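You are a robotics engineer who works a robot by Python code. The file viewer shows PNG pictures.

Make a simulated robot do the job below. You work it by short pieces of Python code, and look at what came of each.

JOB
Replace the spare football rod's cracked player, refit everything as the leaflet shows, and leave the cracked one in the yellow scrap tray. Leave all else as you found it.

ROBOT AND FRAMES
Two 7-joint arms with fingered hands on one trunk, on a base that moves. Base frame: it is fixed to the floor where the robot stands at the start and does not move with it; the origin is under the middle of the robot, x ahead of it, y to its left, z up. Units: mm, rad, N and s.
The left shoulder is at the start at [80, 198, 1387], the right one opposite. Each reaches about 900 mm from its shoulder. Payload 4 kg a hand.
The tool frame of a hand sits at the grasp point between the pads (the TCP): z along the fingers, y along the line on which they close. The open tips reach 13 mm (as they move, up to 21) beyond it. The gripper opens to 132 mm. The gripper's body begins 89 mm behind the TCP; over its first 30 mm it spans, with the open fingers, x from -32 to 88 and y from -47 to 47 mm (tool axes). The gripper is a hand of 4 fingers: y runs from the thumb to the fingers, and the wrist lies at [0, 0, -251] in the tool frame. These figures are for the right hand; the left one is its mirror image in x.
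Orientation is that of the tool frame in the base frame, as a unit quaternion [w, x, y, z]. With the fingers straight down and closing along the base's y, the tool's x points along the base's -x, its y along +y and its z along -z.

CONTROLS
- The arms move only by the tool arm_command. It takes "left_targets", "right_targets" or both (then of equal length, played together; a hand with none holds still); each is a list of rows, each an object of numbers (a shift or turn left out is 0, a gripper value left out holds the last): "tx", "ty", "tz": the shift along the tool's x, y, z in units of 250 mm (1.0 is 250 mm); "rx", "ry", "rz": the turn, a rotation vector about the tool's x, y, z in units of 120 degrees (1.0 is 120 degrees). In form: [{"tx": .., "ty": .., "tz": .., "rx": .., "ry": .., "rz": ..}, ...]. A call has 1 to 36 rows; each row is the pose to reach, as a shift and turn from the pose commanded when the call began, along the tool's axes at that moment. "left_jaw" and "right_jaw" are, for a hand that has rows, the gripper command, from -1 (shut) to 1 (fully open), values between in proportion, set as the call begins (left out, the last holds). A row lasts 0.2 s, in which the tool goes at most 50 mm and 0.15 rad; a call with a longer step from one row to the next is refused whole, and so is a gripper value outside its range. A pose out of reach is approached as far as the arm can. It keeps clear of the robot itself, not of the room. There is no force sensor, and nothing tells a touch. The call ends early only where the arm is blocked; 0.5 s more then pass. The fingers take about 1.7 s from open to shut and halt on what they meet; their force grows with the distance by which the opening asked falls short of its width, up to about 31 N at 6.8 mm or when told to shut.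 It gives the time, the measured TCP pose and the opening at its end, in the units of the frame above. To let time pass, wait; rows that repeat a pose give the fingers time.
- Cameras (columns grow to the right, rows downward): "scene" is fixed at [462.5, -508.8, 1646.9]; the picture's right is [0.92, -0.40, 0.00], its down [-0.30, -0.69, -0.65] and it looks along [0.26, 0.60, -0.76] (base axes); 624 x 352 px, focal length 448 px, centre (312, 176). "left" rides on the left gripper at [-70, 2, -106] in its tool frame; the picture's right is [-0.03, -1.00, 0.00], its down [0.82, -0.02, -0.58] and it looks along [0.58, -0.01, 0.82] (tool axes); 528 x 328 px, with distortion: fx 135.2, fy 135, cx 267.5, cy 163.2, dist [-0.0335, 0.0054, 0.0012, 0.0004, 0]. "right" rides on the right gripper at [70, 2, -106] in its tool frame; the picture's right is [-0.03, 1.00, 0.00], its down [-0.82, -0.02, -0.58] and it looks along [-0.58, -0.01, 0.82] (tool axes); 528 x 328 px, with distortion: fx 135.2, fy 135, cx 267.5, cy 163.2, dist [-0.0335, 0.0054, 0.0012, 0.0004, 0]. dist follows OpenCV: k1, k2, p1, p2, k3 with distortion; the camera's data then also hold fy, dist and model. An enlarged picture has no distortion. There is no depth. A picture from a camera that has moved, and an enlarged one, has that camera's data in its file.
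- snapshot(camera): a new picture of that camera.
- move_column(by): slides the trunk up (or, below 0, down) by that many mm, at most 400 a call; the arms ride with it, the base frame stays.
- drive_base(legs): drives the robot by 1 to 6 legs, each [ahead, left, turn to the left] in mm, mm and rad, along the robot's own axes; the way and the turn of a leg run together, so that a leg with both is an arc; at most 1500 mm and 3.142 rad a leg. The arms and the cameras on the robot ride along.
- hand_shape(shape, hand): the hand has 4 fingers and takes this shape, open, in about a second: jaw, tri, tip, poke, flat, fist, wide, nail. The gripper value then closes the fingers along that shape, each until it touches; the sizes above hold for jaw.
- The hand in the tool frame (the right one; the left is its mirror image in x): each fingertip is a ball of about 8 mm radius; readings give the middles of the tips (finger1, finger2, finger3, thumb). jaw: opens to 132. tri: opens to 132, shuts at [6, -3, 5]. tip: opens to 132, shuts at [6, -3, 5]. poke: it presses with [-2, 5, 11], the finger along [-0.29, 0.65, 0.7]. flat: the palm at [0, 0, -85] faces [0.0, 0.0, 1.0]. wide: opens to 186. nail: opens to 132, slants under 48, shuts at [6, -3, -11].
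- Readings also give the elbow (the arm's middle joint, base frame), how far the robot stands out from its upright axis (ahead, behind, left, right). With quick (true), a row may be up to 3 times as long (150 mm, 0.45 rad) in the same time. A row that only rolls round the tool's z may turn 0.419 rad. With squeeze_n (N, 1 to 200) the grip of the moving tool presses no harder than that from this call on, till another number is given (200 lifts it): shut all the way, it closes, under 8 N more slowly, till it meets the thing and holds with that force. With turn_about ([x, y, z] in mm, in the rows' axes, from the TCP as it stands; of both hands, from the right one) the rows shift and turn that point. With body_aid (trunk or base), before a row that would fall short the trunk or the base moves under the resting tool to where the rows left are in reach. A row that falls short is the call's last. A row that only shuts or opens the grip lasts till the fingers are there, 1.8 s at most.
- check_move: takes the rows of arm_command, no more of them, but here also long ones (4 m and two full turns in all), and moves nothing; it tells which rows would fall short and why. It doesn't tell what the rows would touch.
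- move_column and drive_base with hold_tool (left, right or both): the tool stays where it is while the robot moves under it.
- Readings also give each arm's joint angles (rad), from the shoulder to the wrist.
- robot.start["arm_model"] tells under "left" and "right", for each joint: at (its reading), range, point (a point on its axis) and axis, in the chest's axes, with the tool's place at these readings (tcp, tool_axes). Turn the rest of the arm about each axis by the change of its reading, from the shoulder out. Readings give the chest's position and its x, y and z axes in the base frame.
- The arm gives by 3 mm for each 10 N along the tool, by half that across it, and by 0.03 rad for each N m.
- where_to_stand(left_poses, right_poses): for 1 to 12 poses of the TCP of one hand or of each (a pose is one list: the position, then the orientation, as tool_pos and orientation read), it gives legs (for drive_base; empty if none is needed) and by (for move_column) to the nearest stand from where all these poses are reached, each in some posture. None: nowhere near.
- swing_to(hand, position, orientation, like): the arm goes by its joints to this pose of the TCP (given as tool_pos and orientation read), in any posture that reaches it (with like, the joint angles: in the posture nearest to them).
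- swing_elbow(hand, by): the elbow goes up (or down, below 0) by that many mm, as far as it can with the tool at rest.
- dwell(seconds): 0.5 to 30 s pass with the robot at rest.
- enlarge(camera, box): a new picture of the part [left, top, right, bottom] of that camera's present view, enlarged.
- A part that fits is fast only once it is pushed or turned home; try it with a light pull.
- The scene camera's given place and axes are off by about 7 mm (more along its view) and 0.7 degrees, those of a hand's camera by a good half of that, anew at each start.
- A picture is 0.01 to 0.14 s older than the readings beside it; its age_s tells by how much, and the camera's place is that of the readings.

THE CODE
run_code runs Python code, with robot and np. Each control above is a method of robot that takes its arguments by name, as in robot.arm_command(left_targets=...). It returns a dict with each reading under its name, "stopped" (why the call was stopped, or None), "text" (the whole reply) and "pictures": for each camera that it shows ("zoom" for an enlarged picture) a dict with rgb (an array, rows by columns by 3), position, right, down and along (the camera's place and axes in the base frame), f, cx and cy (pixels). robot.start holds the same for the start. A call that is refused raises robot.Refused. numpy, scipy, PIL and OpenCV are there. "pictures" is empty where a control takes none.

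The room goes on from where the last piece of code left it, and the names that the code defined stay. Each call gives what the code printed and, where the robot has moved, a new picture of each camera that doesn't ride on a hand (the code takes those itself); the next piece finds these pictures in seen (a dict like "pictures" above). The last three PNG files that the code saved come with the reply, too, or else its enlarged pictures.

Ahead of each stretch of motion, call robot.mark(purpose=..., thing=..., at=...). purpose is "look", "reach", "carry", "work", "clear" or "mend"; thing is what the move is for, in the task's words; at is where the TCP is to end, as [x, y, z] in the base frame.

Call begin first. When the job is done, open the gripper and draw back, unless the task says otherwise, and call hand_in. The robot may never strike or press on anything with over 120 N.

Request:
begin()

```text
The code runs in /workdir/runs/start0.
t: 0.0
left_tool_pos: [362.8, 138.1, 993.9]
left_orientation: [0.0, 0.0, 1.0, 0.0]
left_width: 131.9
left_shape: jaw
left_fingertips: [[-18.2, 74.5, 4.8], [17.3, 74.1, 5.2], [18.2, -74.3, 4.7], [-18.4, -74.5, 5.3]]
left_joint angles: [-0.206, -0.829, 1.391, 1.443, 2.016, 2.674, -2.491]
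left_elbow: [77.0, 198.0, 1147.7]
right_tool_pos: [337.9, -192.0, 1039.8]
right_orientation: [0.0, 0.0, 1.0, -0.001]
right_width: 131.6
right_shape: jaw
right_fingertips: [[18.4, 73.7, 4.9], [-18.7, 74.5, 5.5], [-18.2, -73.9, 4.9], [17.4, -74.5, 5.5]]
right_joint angles: [-0.023, -1.065, 1.609, 1.517, 1.847, 2.861, 0.298]
right_elbow: [49.5, -198.9, 1179.2]
trunk travel left (down, up): [-796.0, 44.0]
robot x, y, heading: [3.3, -0.9, 0.003]
stands out: [457.0, 275.0, 286.0, 275.0]
chest position: [1.2, -0.5, 1385.7]
chest axes: [[1.0, 0.0, -0.0007], [0.0, 1.0, 0.0001], [0.0007, -0.0001, 1.0]]
at 0 s; pictures: scene
```

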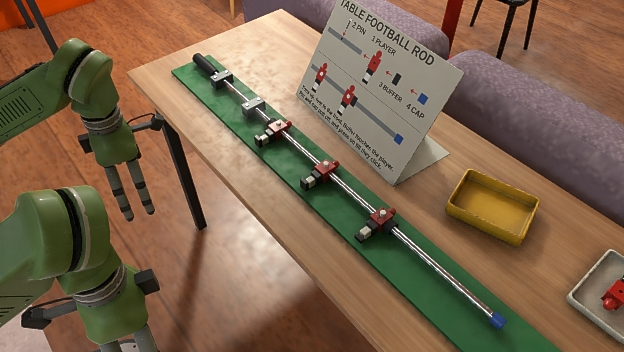

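```python
print(robot.start.keys())
from PIL import Image
p=robot.start['pictures']['scene']
print({k:v for k,v in p.items() if k!='rgb'})
a=robot.enlarge(camera='scene',box=[290,0,470,190])
print(a['text'])
b=robot.enlarge(camera='scene',box=[230,85,410,250])
c=robot.enlarge(camera='scene',box=[444,200,624,352])
print(robot.start['arm_model'])
```

```text
dict_keys(['stopped', 'text', 't', 'left_tool_pos', 'left_orientation', 'left_width', 'left_shape', 'left_fingertips', 'left_joint angles', 'left_elbow', 'right_tool_pos', 'right_orientation', 'right_width', 'right_shape', 'right_fingertips', 'right_joint angles', 'right_elbow', 'trunk travel left (down, up)', 'robot x, y, heading', 'stands out', 'chest position', 'chest axes', 'pictures', 'arm_model'])
{'position': array([ 462.5, -508.8, 1646.9]), 'right': array([ 0.917 , -0.3989,  0.    ]), 'down': array([-0.3018, -0.6938, -0.6538]), 'along': array([ 0.2608,  0.5995, -0.7567]), 'f': 448.1, 'cx': 312.0, 'cy': 176.0, 'age_s': 0.035}
1.85 times; it has an f, cx and cy of its own
{'left': {'at': [-0.20612, -0.82955, 1.39015, 1.44269, 2.01533, 2.67367, -2.49111], 'range': [[-1.8675, 1.8675], [-1.15192, 2.16421], [-0.45379, 1.65806], [0.03491, 2.56563], [-2.86234, 2.86234], [-2.86234, 2.86234], [-3.00197, 3.00197]], 'point': [[78.9, 197.6, 100.2], [79.0, 197.6, 0.2], [-42.2, 223.0, -113.3], [75.2, 198.5, -236.3], [176.7, 177.2, -228.0], [361.0, 138.7, -140.9], [361.1, 138.7, -210.9]], 'axis': [[-0.0007, 0.0001, 1.0], [-0.2046, -0.9788, -0.0001], [-0.2046, -0.9788, -0.0001], [-0.2046, -0.9788, -0.0001], [-0.8884, 0.1857, -0.4199], [-0.6895, 0.5245, 0.4996], [-0.0009, 0.0, 1.0]], 'slides': [False, False, False, False, False, False, False], 'tcp': [361.2, 138.7, -392.2], 'tool_axes': [[-1.0, 0.0002, -0.0009], [0.0001, 1.0, 0.0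], [0.0009, 0.0, -1.0]]}, 'right': {'at': [-0.02251, -1.06517, 1.60867, 1.51687, 1.84708, 2.8599, 0.2988], 'range': [[-1.8675, 1.8675], [-1.15192, 2.16421], [-0.45379, 1.65806], [0.03491, 2.56563], [-2.86234, 2.86234], [-2.86234, 2.86234], [-3.00197, 3.00197]], 'point': [[78.9, -197.4, 100.3], [79.0, -197.4, 0.2], [-67.9, -200.7, -81.2], [49.9, -198.1, -206.3], [153.0, -195.8, -192.1], [335.9, -191.6, -94.4], [336.0, -191.6, -164.4]], 'axis': [[0.0007, -0.0001, -1.0], [0.0226, -0.9997, 0.0001], [0.0226, -0.9997, 0.0001], [0.0226, -0.9997, 0.0001], [0.882, 0.02, 0.4709], [0.828, 0.2549, -0.4994], [0.0009, 0.0, -1.0]], 'slides': [False, False, False, False, False, False, False], 'tcp': [336.2, -191.6, -345.7], 'tool_axes': [[-1.0, 0.0001, -0.0009], [0.0001, 1.0, 0.0], [0.0009, 0.0, -1.0]]}}
at 0 s; pictures: 002_zoom.png, 003_zoom.png, 004_zoom.png
```

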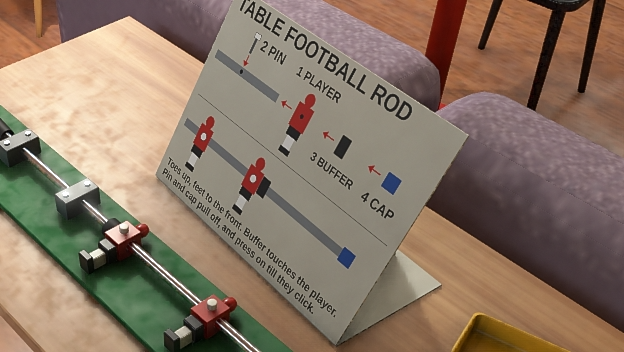

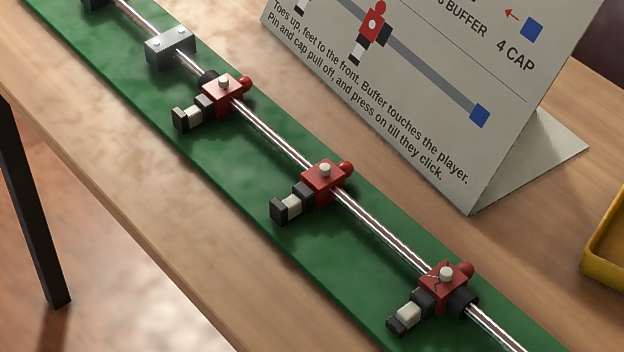

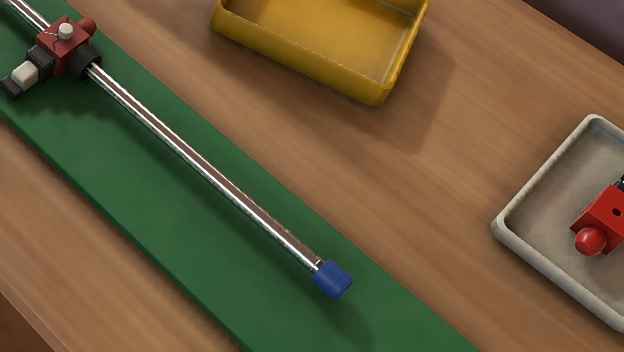

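```python
a=robot.enlarge(camera='scene',box=[345,195,425,250])
b=robot.enlarge(camera='scene',box=[245,105,345,195])
c=robot.enlarge(camera='scene',box=[295,15,440,165])
print(a['text'],b['text'],c['text'])
for r in (a,b,c):
  p=r['pictures']['zoom'];print({k:v for k,v in p.items() if k!='rgb'},p['rgb'].shape)
```

```text
6.40 times; it has an f, cx and cy of its own 3.91 times; it has an f, cx and cy of its own 2.35 times; it has an f, cx and cy of its own
{'position': array([ 462.5, -508.8, 1646.9]), 'right': array([ 0.917 , -0.3989,  0.    ]), 'down': array([-0.3018, -0.6938, -0.6538]), 'along': array([ 0.2608,  0.5995, -0.7567]), 'f': 2867.6, 'cx': -155.2, 'cy': -121.6, 'age_s': 0.035} (352, 624, 3)
{'position': array([ 462.5, -508.8, 1646.9]), 'right': array([ 0.917 , -0.3989,  0.    ]), 'down': array([-0.3018, -0.6938, -0.6538]), 'along': array([ 0.2608,  0.5995, -0.7567]), 'f': 1752.4, 'cx': 378.5, 'cy': 277.7, 'age_s': 0.035} (352, 624, 3)
{'position': array([ 462.5, -508.8, 1646.9]), 'right': array([ 0.917 , -0.3989,  0.    ]), 'down': array([-0.3018, -0.6938, -0.6538]), 'along': array([ 0.2608,  0.5995, -0.7567]), 'f': 1051.5, 'cx': 181.8, 'cy': 377.8, 'age_s': 0.035} (352, 624, 3)
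at 0 s; pictures: 005_zoom.png, 006_zoom.png, 007_zoom.png
```

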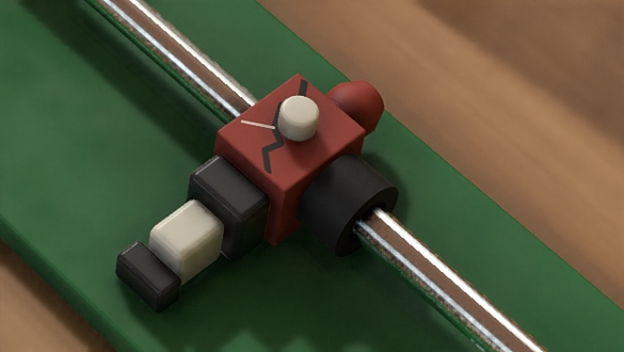

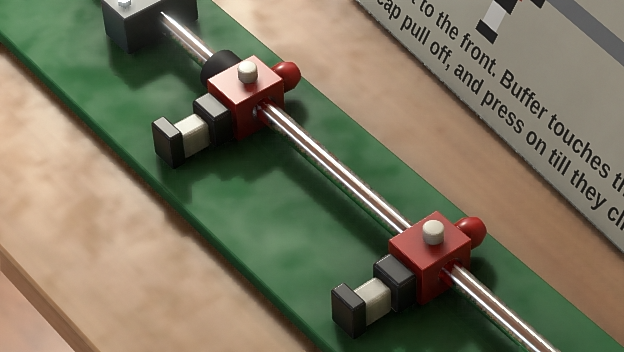

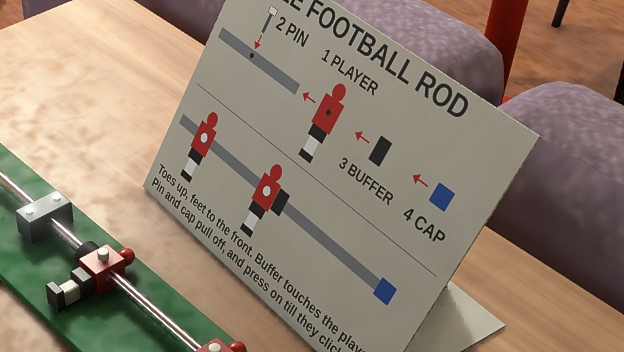

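```python
l=robot.snapshot(camera='left'); r=robot.snapshot(camera='right')
for x in (l,r):
  print(x['text'])
  for k,p in x['pictures'].items(): print(k,{k:v for k,v in p.items() if k!='rgb'})
L0=l['pictures']['left'];R0=r['pictures']['right']
Image.fromarray(L0['rgb']).resize((1056,656),Image.LANCZOS).save('l.png')
Image.fromarray(R0['rgb']).resize((1056,656),Image.LANCZOS).save('r.png')
S0=robot.start['pictures']['scene']
Image.fromarray(S0['rgb']).resize((1248,704),Image.LANCZOS).save('s.png')
```

```text
taken
left {'position': array([ 432.8,  141.3, 1099.8]), 'right': array([ 2.440e-02, -9.997e-01,  7.000e-04]), 'down': array([-0.8157, -0.0194,  0.5781]), 'along': array([-0.5779, -0.0146, -0.816 ]), 'f': 135.2, 'cx': 267.5, 'cy': 163.2, 'fy': 135.0, 'dist': array([-0.0335,  0.0054,  0.0012,  0.0004,  0.    ]), 'model': 'radial', 'age_s': 0.043}
taken
right {'position': array([ 269.5, -190.4, 1146.4]), 'right': array([ 0.0253,  0.9997, -0.0013]), 'down': array([ 0.8159, -0.0199,  0.5778]), 'along': array([ 0.5776, -0.0156, -0.8162]), 'f': 135.2, 'cx': 267.5, 'cy': 163.2, 'fy': 135.0, 'dist': array([-0.0335,  0.0054,  0.0012,  0.0004,  0.    ]), 'model': 'radial', 'age_s': 0.037}
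at 0 s; pictures: l.png, r.png, s.png
```

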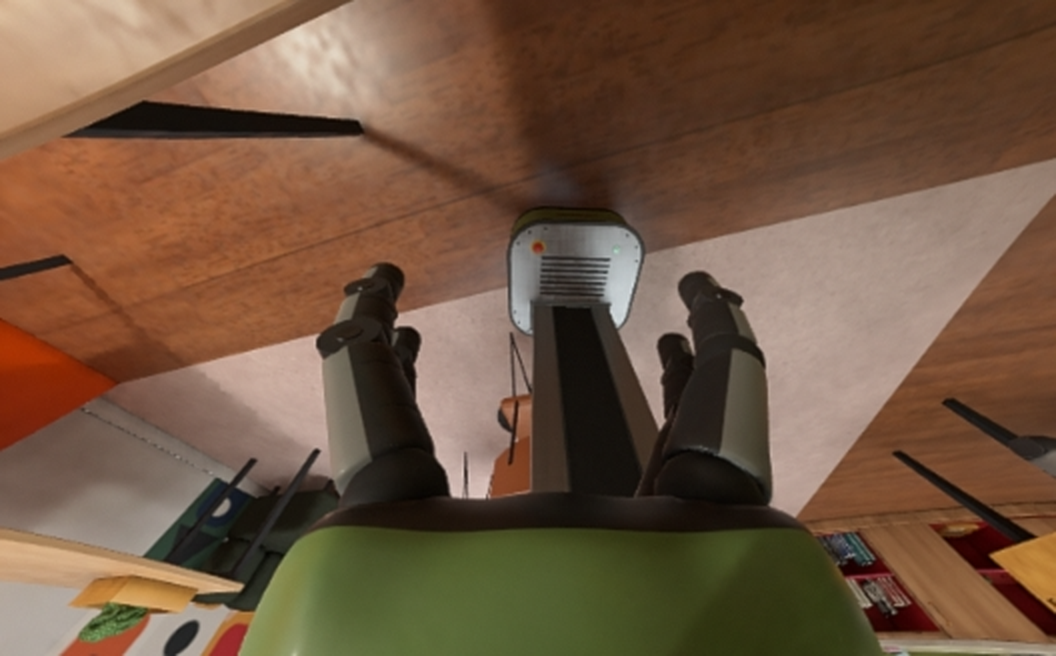

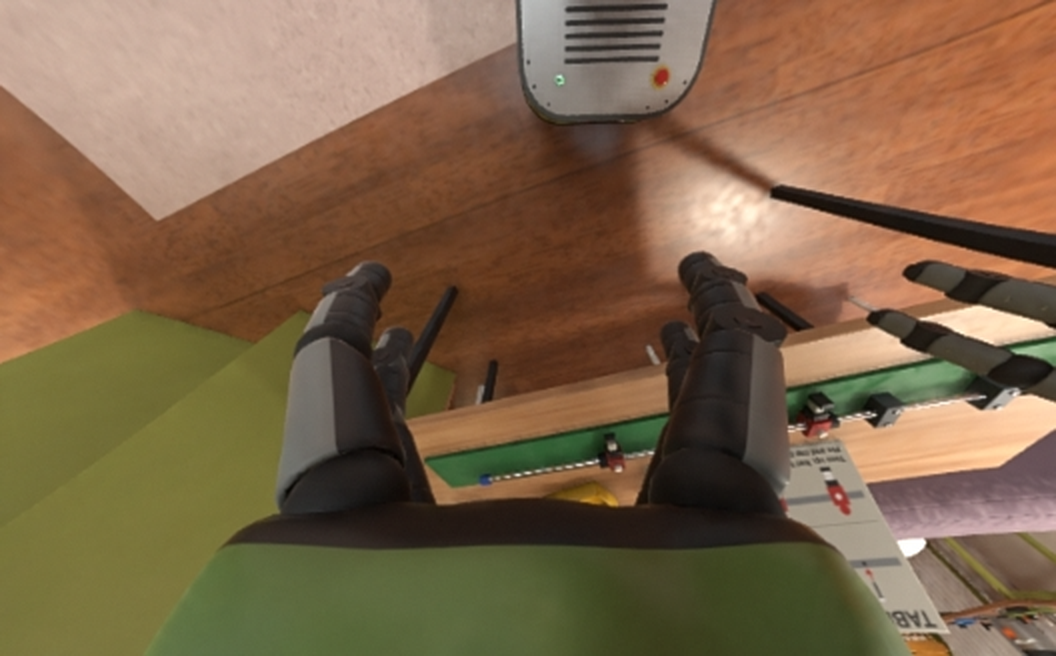

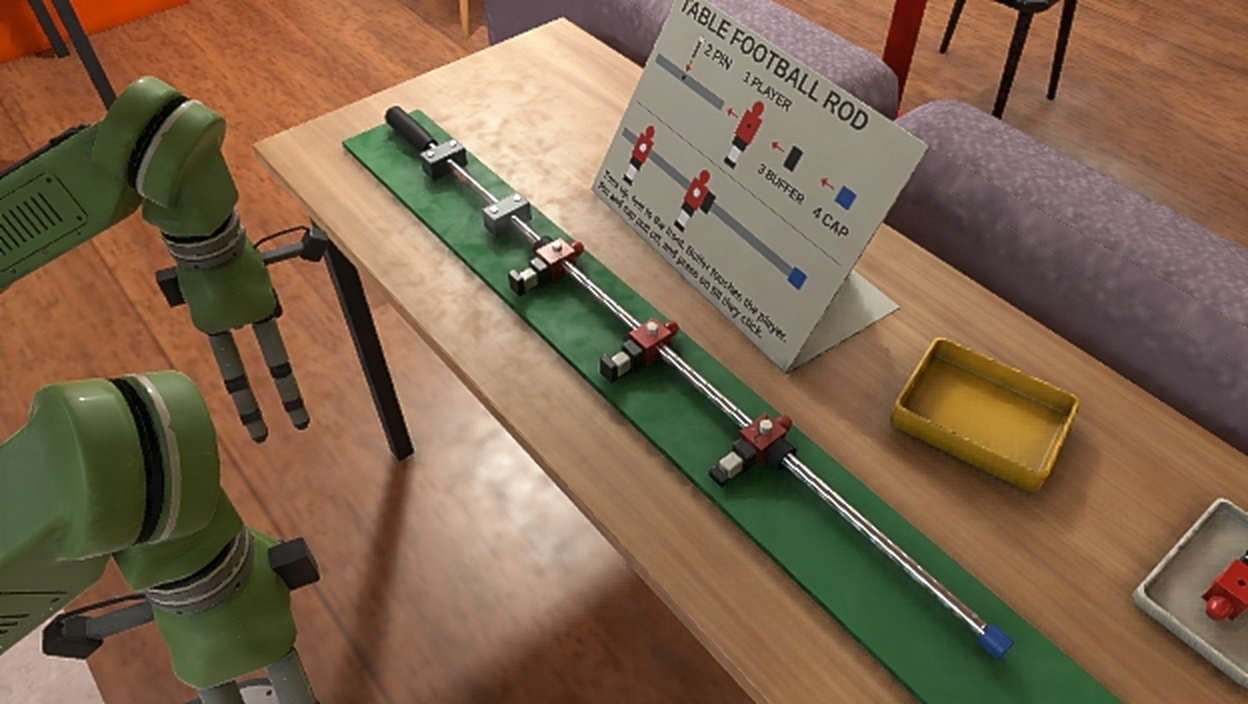

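```python
import cv2
def Z(cam,box,name=None):
    r=robot.enlarge(camera=cam,box=box); p=r['pictures']['zoom']
    if name: Image.fromarray(p['rgb']).save(name)
    return p
def ray(p,u,v):
    if 'dist' in p and p['dist'] is not None:
        K=np.array([[p['f'],0,p['cx']],[0,p.get('fy',p['f']),p['cy']],[0,0,1]])
        x,y=cv2.undistortPointsIter(np.array([[[u,v]]],float),K,np.array(p['dist'],float),None,None,(3,100,1e-9))[0,0]
    else:
        x=(u-p['cx'])/p['f'];y=(v-p['cy'])/p.get('fy',p['f'])
    d=p['along']+x*p['right']+y*p['down']
    return np.array(p['position'],float),d/np.linalg.norm(d)
def proj(p,P):
    q=np.array(P,float)-p['position']; x=q@p['right']/(q@p['along']); y=q@p['down']/(q@p['along'])
    if 'dist' in p and p['dist'] is not None:
        k1,k2,p1,p2,k3=p['dist'];r2=x*x+y*y;k=1+k1*r2+k2*r2*r2+k3*r2**3
        x,y=x*k+2*p1*x*y+p2*(r2+2*x*x),y*k+p1*(r2+2*y*y)+2*p2*x*y
    return np.array([p['cx']+p['f']*x,p['cy']+p.get('fy',p['f'])*y])
def tri(*obs):
    A=np.zeros((3,3));b=np.zeros(3);rs=[]
    for p,u,v in obs:
        o,d=ray(p,u,v);M=np.eye(3)-np.outer(d,d);A+=M;b+=M@o;rs.append((o,M))
    P=np.linalg.solve(A,b)
    return P.round(1),[round(float(np.linalg.norm(M@(P-o))),1) for o,M in rs]
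def onz(p,u,v,z):
    o,d=ray(p,u,v);return (o+d*(z-o[2])/d[2]).round(1)
ra=Z('right',[225,205,325,260],'a.png')
rb=Z('right',[390,170,528,240],'b.png')
for p in (ra,rb): print({k:v for k,v in p.items() if k!='rgb'},p['rgb'].shape)
```

```text
{'position': array([ 269.5, -190.4, 1146.4]), 'right': array([ 0.0253,  0.9997, -0.0013]), 'down': array([ 0.8159, -0.0199,  0.5778]), 'along': array([ 0.5776, -0.0156, -0.8162]), 'f': 700.6, 'cx': 224.2, 'cy': -200.4, 'age_s': 0.037} (328, 528, 3)
{'position': array([ 269.5, -190.4, 1146.4]), 'right': array([ 0.0253,  0.9997, -0.0013]), 'down': array([ 0.8159, -0.0199,  0.5778]), 'along': array([ 0.5776, -0.0156, -0.8162]), 'f': 485.2, 'cx': -450.1, 'cy': 8.4, 'age_s': 0.037} (328, 528, 3)
at 0 s; pictures: a.png, b.png
```

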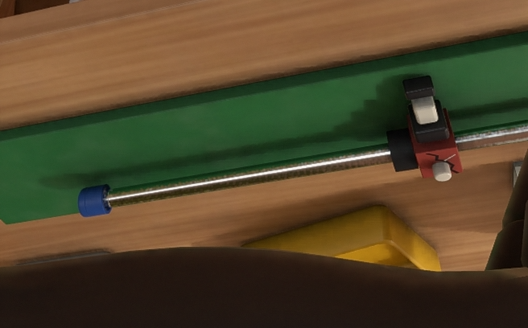

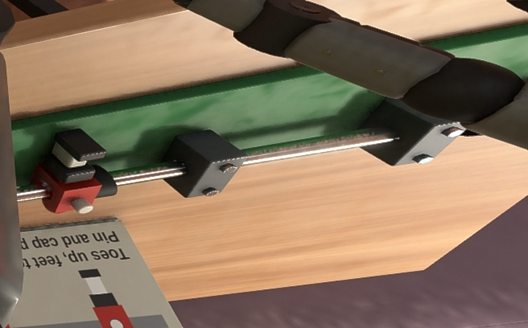

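```python
def Zs(cam,box,name=None,s=2):
    p=Z(cam,box)
    if s!=1:
        q=dict(p); h,w=p['rgb'].shape[:2]
        q['rgb']=np.array(Image.fromarray(p['rgb']).resize((w*s,h*s),Image.LANCZOS))
        q['f']=p['f']*s;q['cx']=(p['cx']+.5)*s-.5;q['cy']=(p['cy']+.5)*s-.5
        p=q
    if name: Image.fromarray(p['rgb']).save(name)
    return p
s1=Zs('scene',[345,195,449,254],'a.png')
s2=Zs('scene',[450,290,554,349],'b.png')
r1=Zs('right',[232,205,320,260],'c.png')
```

```text
at 0 s; pictures: a.png, b.png, c.png
```

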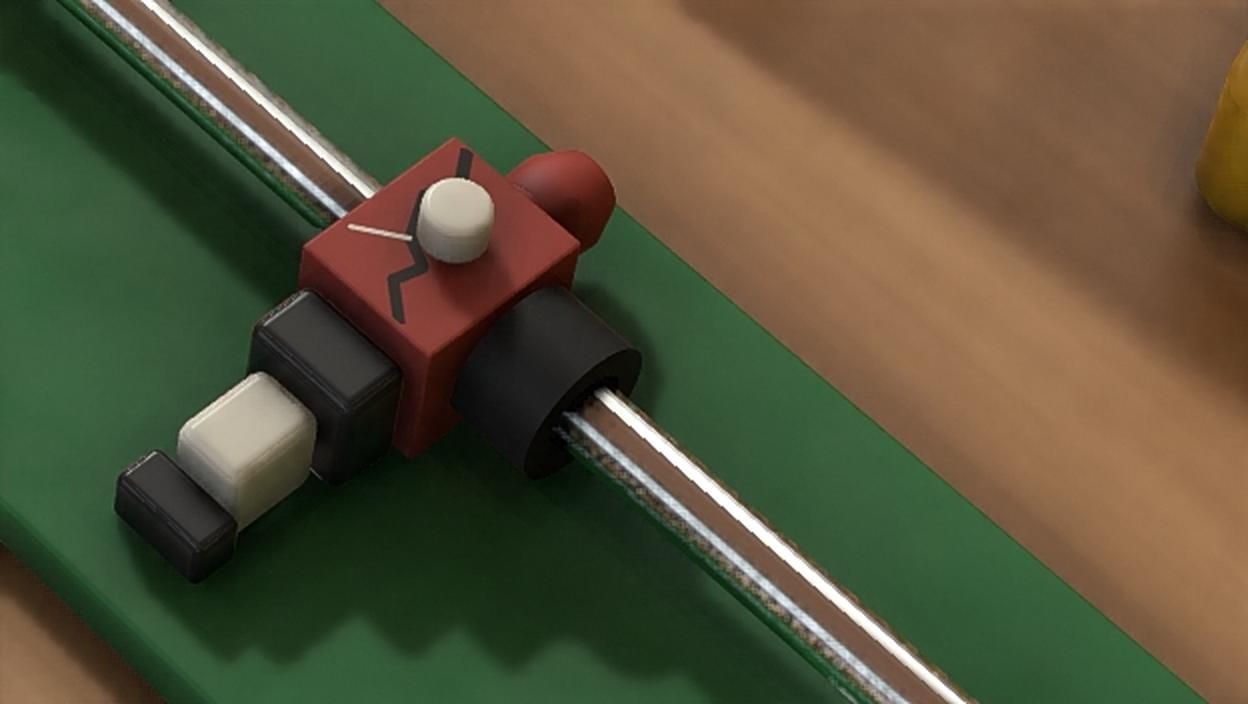

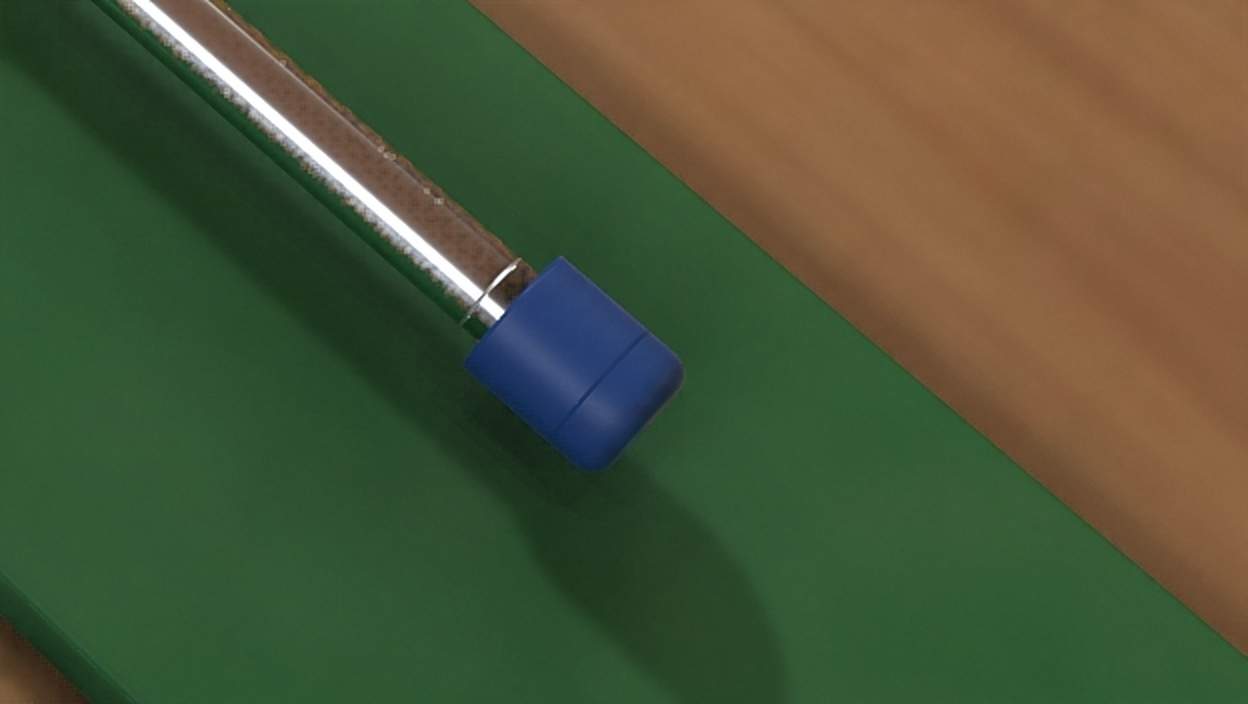

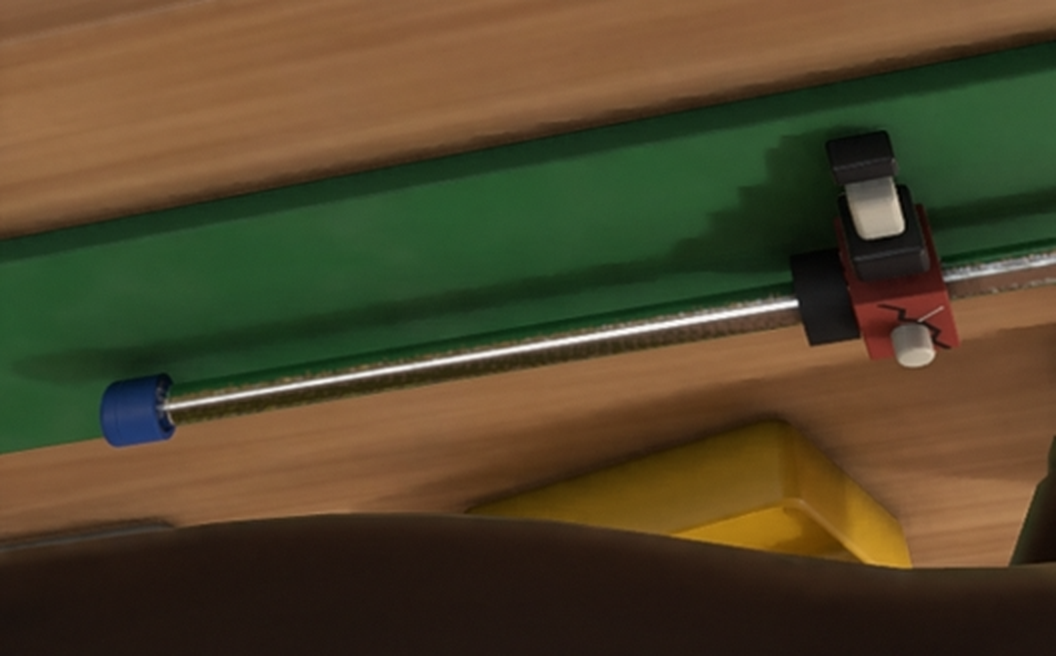

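```python
print('pin top',tri((s1,457,207),(r1,915,351)))
print('cap',tri((s2,580,368),(r1,137,410)))
print('corner head-right',tri((s1,580,245),(r1,871,358)))
print('corner head-left',tri((s1,455,138),(r1,959,345)))
print('corner foot-right',tri((s1,430,357),(r1,850,289)))
print('corner foot-left',tri((s1,302,247),(r1,945,275)))
s3=Zs('scene',[195,55,299,140],'a.png')
r2=Zs('right',[395,180,515,225],'b.png')
s4=Zs('scene',[540,230,624,352],'c.png')
```

```text
pin top (array([833.3, -37.7, 863.1]), [5.4, 5.4])
cap (array([ 920. , -328.7,  839.4]), [5.7, 5.7])
corner head-right (array([853.6, -48.9, 855. ]), [5.9, 5.9])
corner head-left (array([844.4, -18.7, 855.4]), [5.8, 5.8])
corner foot-right (array([818.8, -58.2, 849. ]), [4.2, 4.2])
corner foot-left (array([809. , -26.9, 849.4]), [4.8, 4.8])
at 0 s; pictures: a.png, b.png, c.png
```

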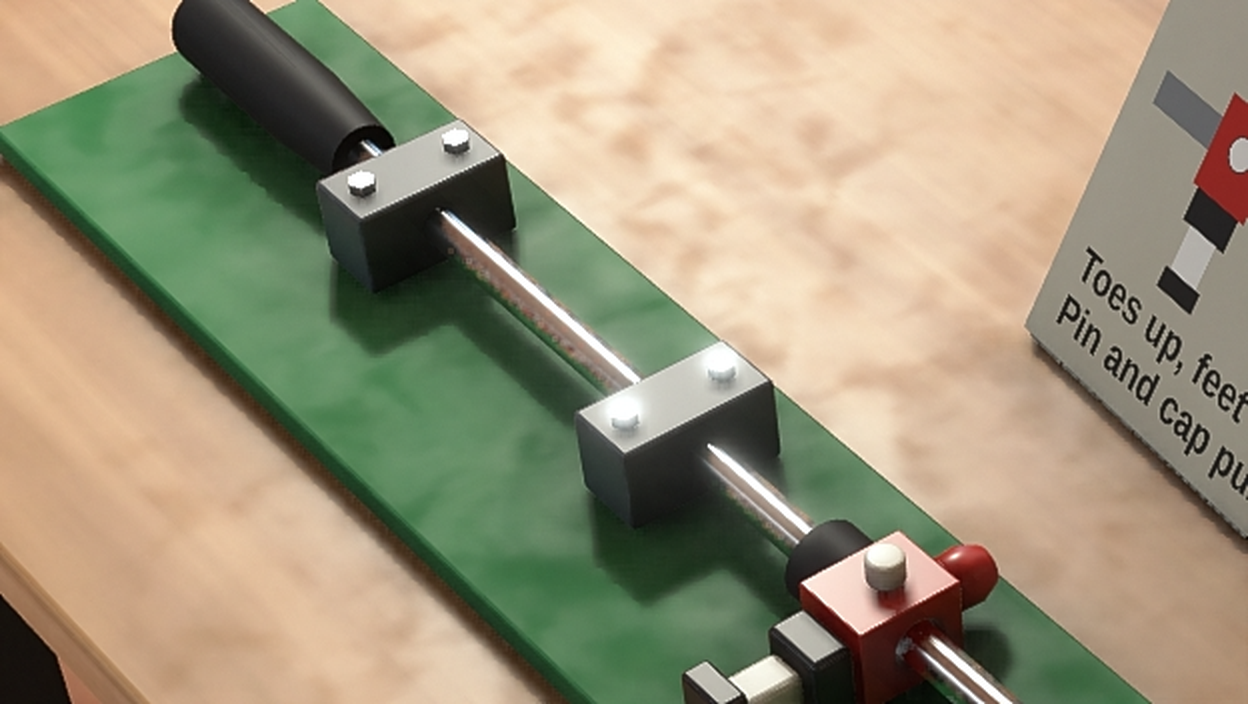

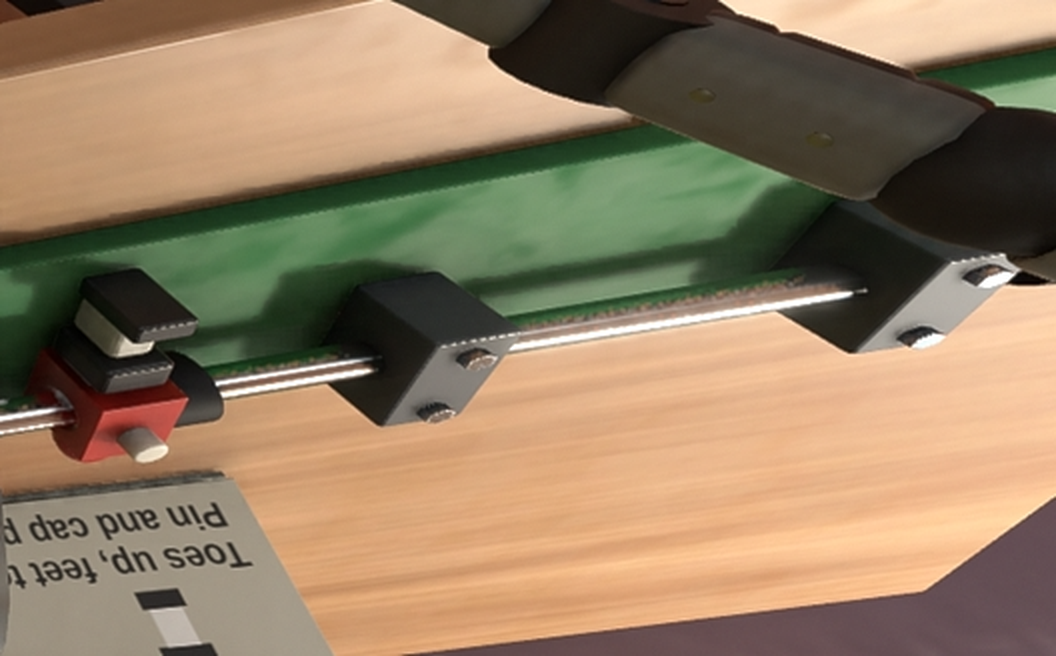

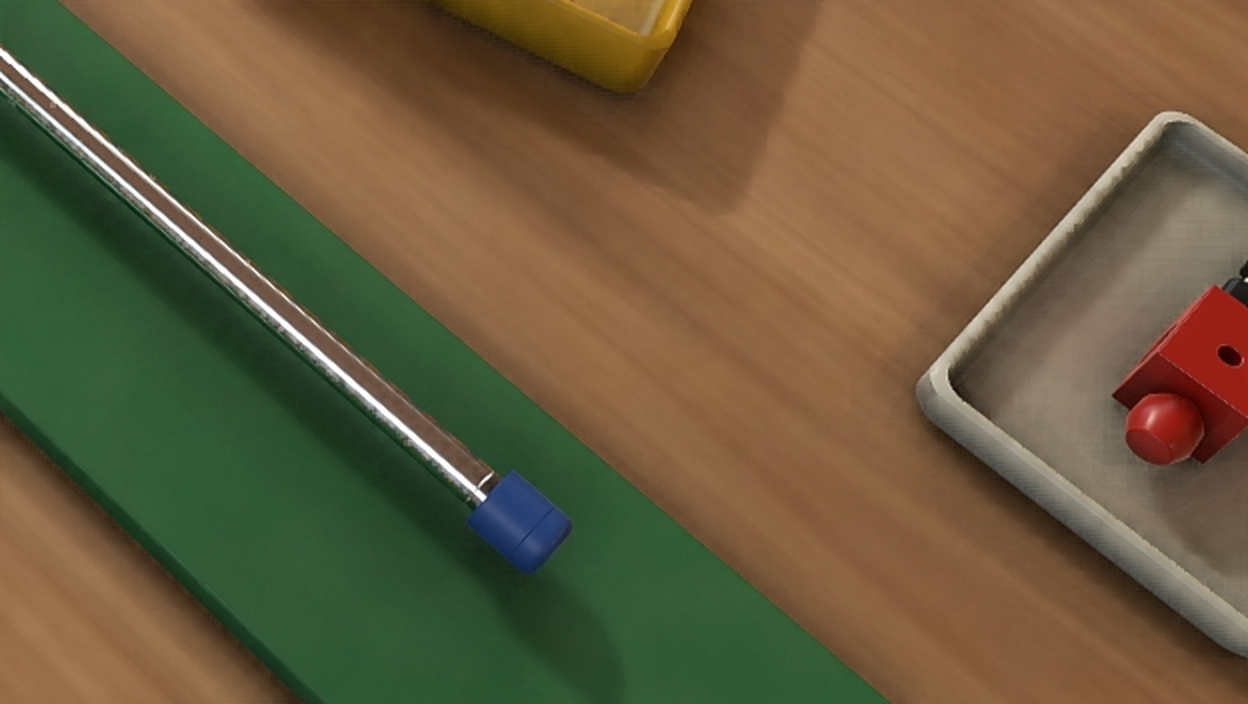

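```python
print('pin1',tri((s3,884,557),(r2,150,452)))
print('bolt b2 front',tri((s3,624,413),(r2,477,360)))
print('bolt b2 back',tri((s3,721,365),(r2,438,413)))
print('bolt b1 front',tri((s3,362,180),(r2,990,277)))
print('bolt b1 back',tri((s3,456,137),(r2,924,338)))
print('blk2 bottom front corner',tri((s3,634,527),(r2,356,287)))
print('blk2 top front corner',tri((s3,626,451),(r2,440,345)))
print('leaflet corner',tri((s3,1029,334),(r2,228,474)))
for z in (780,790,800):
  print(z,'table corner',onz(S0,127,73,z),'edge',onz(S0,378,351,z),'back corner',onz(S0,281,8,z),'back',onz(S0,623,226,z))
  print('  right cam back corner',onz(r2,928,590,z))
print(tri((S0,281.5,8.5),(r2,928,590)))
for z in (790,):
  print('yellow',[onz(S0,u/2,v/2,z+35) for u,v in [(937,338),(1080,396),(1042,470),(890,408)]])
  print('grey',[onz(s4,u,v,z+20) for u,v in [(1165,110),(918,385),(1247,630)]])
  print('player',onz(s4,1230,354,z+35))
  print('leaflet',onz(S0,394,186,z),onz(S0,449,154,z),onz(S0,296,94,z))
  print('mat',onz(S0,171,73,z+10),onz(S0,208,55,z+10),onz(S0,460,351,z+10),onz(S0,560,351,z+10))
```

```text
pin1 (array([723.9, 321.8, 865. ]), [6.7, 6.7])
bolt b2 front (array([671.8, 426.7, 858.9]), [6.9, 6.9])
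bolt b2 back (array([708.9, 438.7, 858.2]), [7.4, 7.4])
bolt b1 front (array([625.5, 581.4, 859.2]), [7.5, 7.5])
bolt b1 back (array([662.7, 593.6, 858.7]), [7.9, 7.9])
blk2 bottom front corner (array([666.1, 409.3, 825.5]), [6.5, 6.5])
blk2 top front corner (array([667.7, 413.8, 854.3]), [6.9, 6.9])
leaflet corner (array([828.8, 467.5, 813. ]), [8.9, 8.9])
780 table corner [393.3 811.6 780. ] edge [ 700.6 -277.7  780. ] back corner [988.7 994.6 780. ] back [1364.8 -252.6  780. ]
  right cam back corner [1035.1 1091.8  780. ]
790 table corner [394.1 796.4 790. ] edge [ 697.9 -280.4  790. ] back corner [982.6 977.3 790. ] back [1354.4 -255.5  790. ]
  right cam back corner [1014.2 1056.8  790. ]
800 table corner [394.9 781.2 800. ] edge [ 695.1 -283.   800. ] back corner [976.5 959.9 800. ] back [1344.  -258.5  800. ]
  right cam back corner [ 993.3 1021.8  800. ]
(array([967.2, 957.8, 809.6]), [12.5, 12.5])
yellow [array([1107.5,    9.8,  825. ]), array([1205. , -131.1,  825. ]), array([1095.2, -194.7,  825. ]), array([992.3, -57.7, 825. ])]
grey [array([1258.1, -293.9,  810. ]), array([1091.4, -342. ,  810. ]), array([1126.3, -450.4,  810. ])]
player [1186.9 -378.9  825. ]
leaflet [931.2  58.9 790. ] [1120.    96.2  790. ] [843.5 487.5 790. ]
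mat [520.6 726.5 800. ] [651.5 775.  800. ] [ 835.6 -344.1  800. ] [1006.8 -418.6  800. ]
at 0 s; pictures: none, as the robot has not moved
```

```python
from scipy.spatial.transform import Rotation as Rot
TH=0.292
def setframe(th):
    global TH,U,V,W,B
    TH=th;U=np.array([np.cos(th),np.sin(th),0]);V=np.array([-np.sin(th),np.cos(th),0]);W=np.array([0,0,1.]);B=np.c_[U,V,W]
setframe(TH)
T=lambda P:(B.T@np.array(P,float)).round(1)
Pw=lambda u,v,w:B@np.array([u,v,w],float)
for n,(u,v) in dict(leg1=(455,288),leg2=(493,362),sofa=(305,312),sofa2=(455,372),sofa3=(135,310),legL=(775,190),legL2=(760,295),baseF=(610,125),baseR=(520,60),baseL=(705,60)).items():
    print(n,T(onz(R0,u/2,v/2,0)),T(onz(R0,u/2,v/2,200)),T(onz(R0,u/2,v/2,400)))
def q_of(R):
    x,y,z,w=Rot.from_matrix(R).as_quat();return [float(w),float(x),float(y),float(z)]
def R_of(q): return Rot.from_quat([q[1],q[2],q[3],q[0]]).as_matrix()
def ori(xdeg,lean_u=0,lean_v=0):
    # tool x points at angle xdeg in table frame; wrist leans to +u / +v by given degrees
    a=np.radians(xdeg);x=np.array([np.cos(a),np.sin(a),0]);z=np.array([0,0,-1.]);R=np.c_[x,np.cross(z,x),z]
    R=Rot.from_rotvec([0,np.radians(lean_u),0]).as_matrix()@Rot.from_rotvec([-np.radians(lean_v),0,0]).as_matrix()@R
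    return B@R
pose=lambda P,R:[float(x) for x in P]+q_of(R)
rp=[pose(Pw(787,-620,838),ori(90)),pose(Pw(787,-300,838),ori(90)),pose(Pw(742,-275,838),ori(180,-20)),pose(Pw(1060,-702,825),ori(0)),pose(Pw(1000,-404,850),ori(180))]
lp=[pose(Pw(787,-275,860),ori(180,15))]
print(robot.where_to_stand(right_poses=rp))
print(robot.where_to_stand(left_poses=lp))
print(robot.where_to_stand(right_poses=rp[:3]))
Z('right',[120,100,300,240],'a.png')
Z('right',[0,60,260,328],'b.png');
```

```text
leg1 [ 643.6 -805.     0. ] [ 566.8 -710.   200. ] [ 489.9 -614.9  400. ]
leg2 [1137.  -821.7    0. ] [ 974.1 -723.6  200. ] [ 811.2 -625.7  400. ]
sofa [  519.7 -1606.1     0. ] [  464.4 -1371.2   200. ] [  409.3 -1136.4   400. ]
sofa2 [ 1141.1 -1068.5     0. ] [ 977.5 -927.4  200. ] [ 813.9 -786.4  400. ]
sofa3 [  216.6 -2472.4     0. ] [  214.4 -2086.4   200. ] [  212.  -1700.4   400. ]
legL [642.4 581.3   0. ] [565.8 434.5 200. ] [489.2 287.7 400. ]
legL2 [1135.6  589.3    0. ] [973.  441.2 200. ] [810.4 293.  400. ]
baseF [244.4  -3.2   0. ] [237.2 -48.  200. ] [230.  -92.7 400. ]
baseR [  -9.3 -241.1    0. ] [  27.8 -244.5  200. ] [  64.9 -247.7  400. ]
baseL [166.1 309.9   0. ] [172.6 210.4 200. ] [179.1 111.  400. ]
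{'stopped': None, 'text': 'legs: [[675.0, -75.0, 0.0], [0.0, 0.0, 0.262]]\nby: -100.0', 'legs': [[675.0, -75.0, 0.0], [0.0, 0.0, 0.262]], 'by': -100.0, 'pictures': {}}
{'stopped': None, 'text': 'legs: [[375.0, -75.0, 0.0]]\nby: -100.0', 'legs': [[375.0, -75.0, 0.0]], 'by': -100.0, 'pictures': {}}
{'stopped': None, 'text': 'legs: [[450.0, -75.0, 0.0]]\nby: 0.0', 'legs': [[450.0, -75.0, 0.0]], 'by': 0.0, 'pictures': {}}
at 0 s; pictures: scene, a.png, b.png
```

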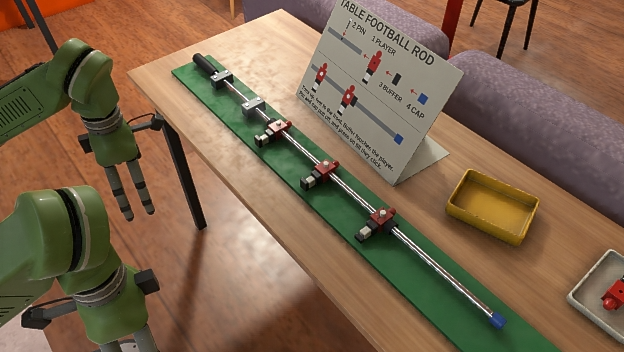

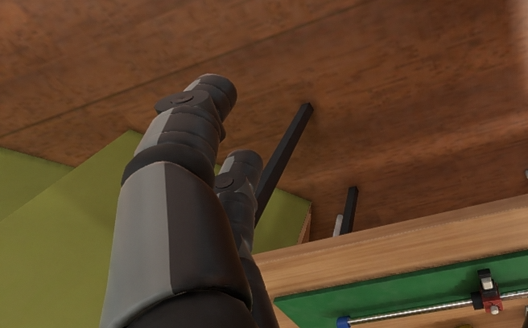

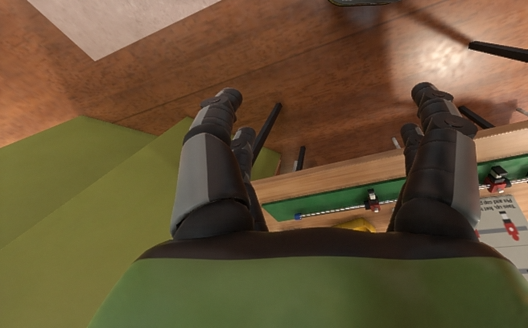

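```python
from scipy.optimize import least_squares
AM=robot.start['arm_model']
def fk(side,q,full=False):
    m=AM[side];R=np.eye(3);t=np.zeros(3);pts=[]
    for i in range(7):
        a=np.array(m['axis'][i]);a=a/np.linalg.norm(a);p=np.array(m['point'][i])
        pts.append(R@p+t)
        Ri=Rot.from_rotvec(a*(q[i]-m['at'][i])).as_matrix()
        t=R@(p-Ri@p)+t;R=R@Ri
    A=np.array(m['tool_axes']).T
    out=(R@np.array(m['tcp'])+t,R@A)
    return out+(pts,) if full else out
def ik(side,P,R,chest,head,q0=None,n=1):
    C=Rot.from_rotvec([0,0,head]).as_matrix();Pc=C.T@(np.array(P)-chest);Rc=C.T@R
    rg=np.array(AM[side]['range']);best=None
    for k in range(n):
        s=np.array(q0 if q0 is not None else AM[side]['at']) if k==0 else rg[:,0]+np.random.rand(7)*(rg[:,1]-rg[:,0])
        s=np.clip(s,rg[:,0]+1e-3,rg[:,1]-1e-3)
        def f(q):
            p,r=fk(side,q);return np.r_[p-Pc,300*Rot.from_matrix(r@Rc.T).as_rotvec(),0.3*(q-s)]
        r=least_squares(f,s,bounds=(rg[:,0],rg[:,1]));e=np.linalg.norm(r.fun[:6])
        if best is None or e<best[0]-0.5: best=(e,r.x)
    return round(best[0],1),best[1].round(2)
tests=[('right','cap',Pw(787,-620,838),ori(90)),('right','buf',Pw(787,-300,838),ori(90)),('right','pl180',Pw(742,-275,838),ori(180,-20)),('right','pl180end',Pw(742,-620,838),ori(180,-20)),('right','tray0',Pw(1060,-702,825),ori(0)),('right','tray0up',Pw(1060,-702,920),ori(0)),('right','tray180',Pw(1060,-702,825),ori(180)),('right','yel',Pw(1000,-404,850),ori(180,-20)),('left','pin',Pw(787,-275,860),ori(180,15)),('left','pinup',Pw(787,-200,960),ori(180,15))]
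for su,sv,dz in [(400,-400,-100),(430,-400,-150),(430,-350,-200)]:
    print(su,sv,dz)
    for s,n,P,R in tests: print('  ',n,*ik(s,P,R,Pw(su,sv,1386+dz),TH))
```

```text
400 -400 -100
   cap 0.0 [ 0.07 -0.42  0.75  1.71  1.94  2.76  1.86]
   buf 0.0 [-0.77  0.02  0.62  1.32  2.1   2.58  2.86]
   pl180 0.0 [-1.07 -0.33  0.91  1.33  2.09  2.14  1.82]
   pl180end 0.0 [ 0.13 -1.07  0.98  1.9   2.64  1.77  0.9 ]
   tray0 116.5 [ 0.23  0.81 -0.21  1.39  1.84  2.86  3.  ]
   tray0up 73.6 [ 0.22  0.95 -0.21  1.31  1.83  2.86  3.  ]
   tray180 0.0 [0.18 0.82 0.23 0.5  2.54 1.88 0.79]
   yel 0.0 [-0.42  0.12  0.77  0.95  2.42  1.83  1.4 ]
   pin 0.0 [-0.19 -0.51  1.45  0.85  1.94  2.83 -2.62]
   pinup 59.6 [ 0.01 -0.64  1.66  0.88  1.84  2.86 -2.88]
430 -400 -150
   cap 0.0 [ 0.08 -0.74  1.2   1.6   1.84  2.86  1.76]
   buf 0.0 [-0.82 -0.14  0.93  1.27  1.85  2.86  2.66]
   pl180 0.0 [-1.14 -0.36  0.97  1.44  1.88  2.43  1.65]
   pl180end 0.0 [ 0.15 -1.14  0.95  2.14  2.55  1.96  0.79]
   tray0 74.2 [ 0.24  0.82 -0.21  1.41  1.84  2.86  3.  ]
   tray0up 59.5 [0.23 0.71 0.35 1.   1.83 2.86 3.  ]
   tray180 0.0 [0.19 0.55 0.56 0.66 2.36 2.21 0.6 ]
   yel 0.0 [-0.45  0.    0.91  1.08  2.3   2.06  1.28]
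   pin 22.3 [-0.21 -0.75  1.66  0.94  1.91  2.86 -2.63]
   pinup 101.3 [ 0.01 -0.98  1.66  1.35  1.84  2.86 -2.88]
430 -350 -200
   cap 0.0 [ 0.26 -0.92  1.61  1.37  1.84  2.86  1.59]
   buf 0.0 [-0.73 -0.47  1.48  1.05  1.85  2.86  2.57]
   pl180 0.0 [-1.08 -0.5   1.09  1.62  1.64  2.72  1.3 ]
   pl180end 0.0 [ 0.46 -1.08  1.08  2.14  2.45  2.31  0.33]
   tray0 42.9 [ 0.3   0.92 -0.21  1.34  1.84  2.86  3.  ]
   tray0up 37.0 [0.3  0.75 0.59 0.72 1.83 2.86 3.  ]
   tray180 0.0 [0.27 0.63 0.58 0.64 2.26 2.35 0.42]
   yel 0.0 [-0.34 -0.04  1.02  1.15  2.21  2.26  1.05]
   pin 56.7 [-0.35 -0.7   1.66  0.97  1.96  2.86 -2.47]
   pinup 136.1 [-0.14 -1.07  1.66  1.54  1.9   2.86 -2.69]
at 0 s; pictures: none, as the robot has not moved
```

```python
s5=Zs('scene',[280,145,384,204]); s6=Zs('scene',[436,160,556,252]); s7=Zs('scene',[395,225,499,300])
goal=Pw(405,-400,0); x0,y0,h0=robot.start['robot x, y, heading']
d=Rot.from_rotvec([0,0,-h0]).as_matrix()[:2,:2]@(goal[:2]-[x0,y0]); th=TH-h0
Vm=np.array([[np.sin(th)/th,-(1-np.cos(th))/th],[(1-np.cos(th))/th,np.sin(th)/th]])
a,l=np.linalg.solve(Vm,d);print(goal,a,l,th)
robot.mark(purpose='reach',thing='cap on the football rod',at=[float(x) for x in Pw(745,-592,1040)])
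r=robot.drive_base(legs=[[float(a),float(l),float(th)]]);print(r['text'])
last=r
def snap(cam,name=None,s=2):
    p=robot.snapshot(camera=cam)['pictures'][cam]
    if name:
        h,w=p['rgb'].shape[:2];Image.fromarray(p['rgb']).resize((w*s,h*s),Image.LANCZOS).save(name)
    return p
L1=snap('left','l.png');R1=snap('right','r.png')
```

```text
[ 503.00362813 -266.48142541    0.        ] 456.8344107647293 -337.3095716678569 0.289
t: 3.8
left_tool_pos: [806.6, -22.9, 992.8]
left_orientation: [0.0, -0.153, 0.988, 0.0]
left_width: 131.9
left_shape: jaw
left_fingertips: [[-18.2, 74.5, 4.8], [17.3, 74.1, 5.2], [18.2, -74.3, 4.7], [-18.4, -74.5, 5.3]]
left_joint angles: [-0.206, -0.829, 1.391, 1.442, 2.016, 2.674, -2.491]
left_elbow: [516.0, -50.3, 1151.7]
right_tool_pos: [883.8, -344.9, 1039.9]
right_orientation: [-0.001, -0.153, 0.988, 0.0]
right_width: 131.6
right_shape: jaw
right_fingertips: [[18.4, 73.7, 4.9], [-18.7, 74.5, 5.5], [-18.2, -73.9, 4.9], [17.4, -74.5, 5.5]]
right_joint angles: [-0.023, -1.066, 1.611, 1.515, 1.847, 2.861, 0.298]
right_elbow: [610.1, -438.3, 1179.7]
trunk travel left (down, up): [-796.0, 44.0]
robot x, y, heading: [502.4, -262.7, 0.314]
stands out: [458.0, 275.0, 286.0, 275.0]
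chest position: [504.2, -266.5, 1386.7]
chest axes: [[0.9525, 0.3046, -0.0015], [-0.3046, 0.9525, 0.0005], [0.0016, 0.0, 1.0]]
at 4 s; pictures: scene, l.png, r.png
```

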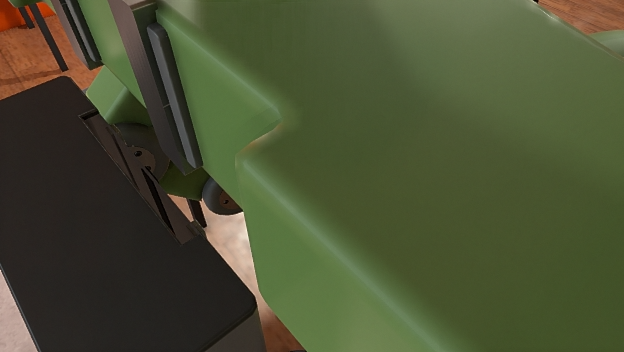

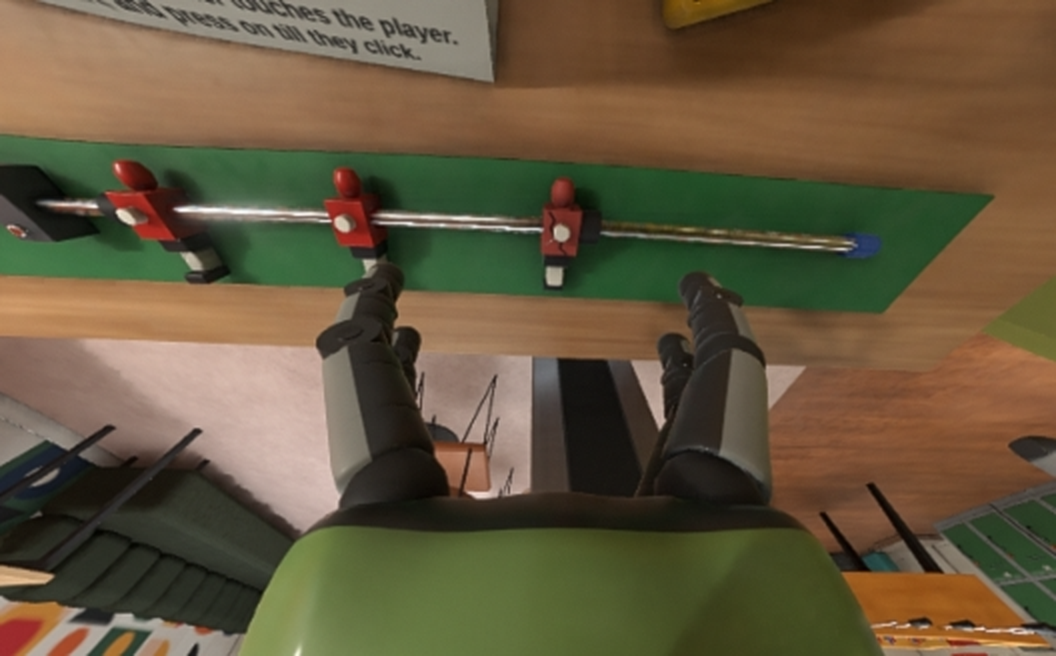

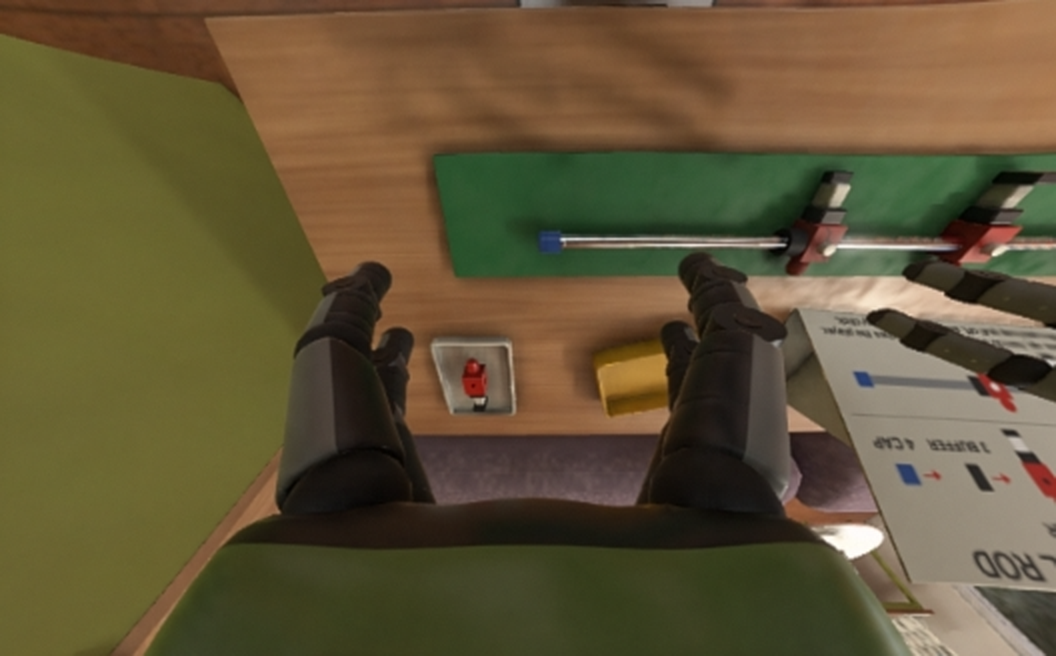

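```python
l1=Zs('left',[240,85,328,150],'a.png')
r3=Zs('right',[370,82,458,142],'b.png')
r4=Zs('right',[195,160,283,215],'c.png')
```

```text
at 4 s; pictures: a.png, b.png, c.png
```

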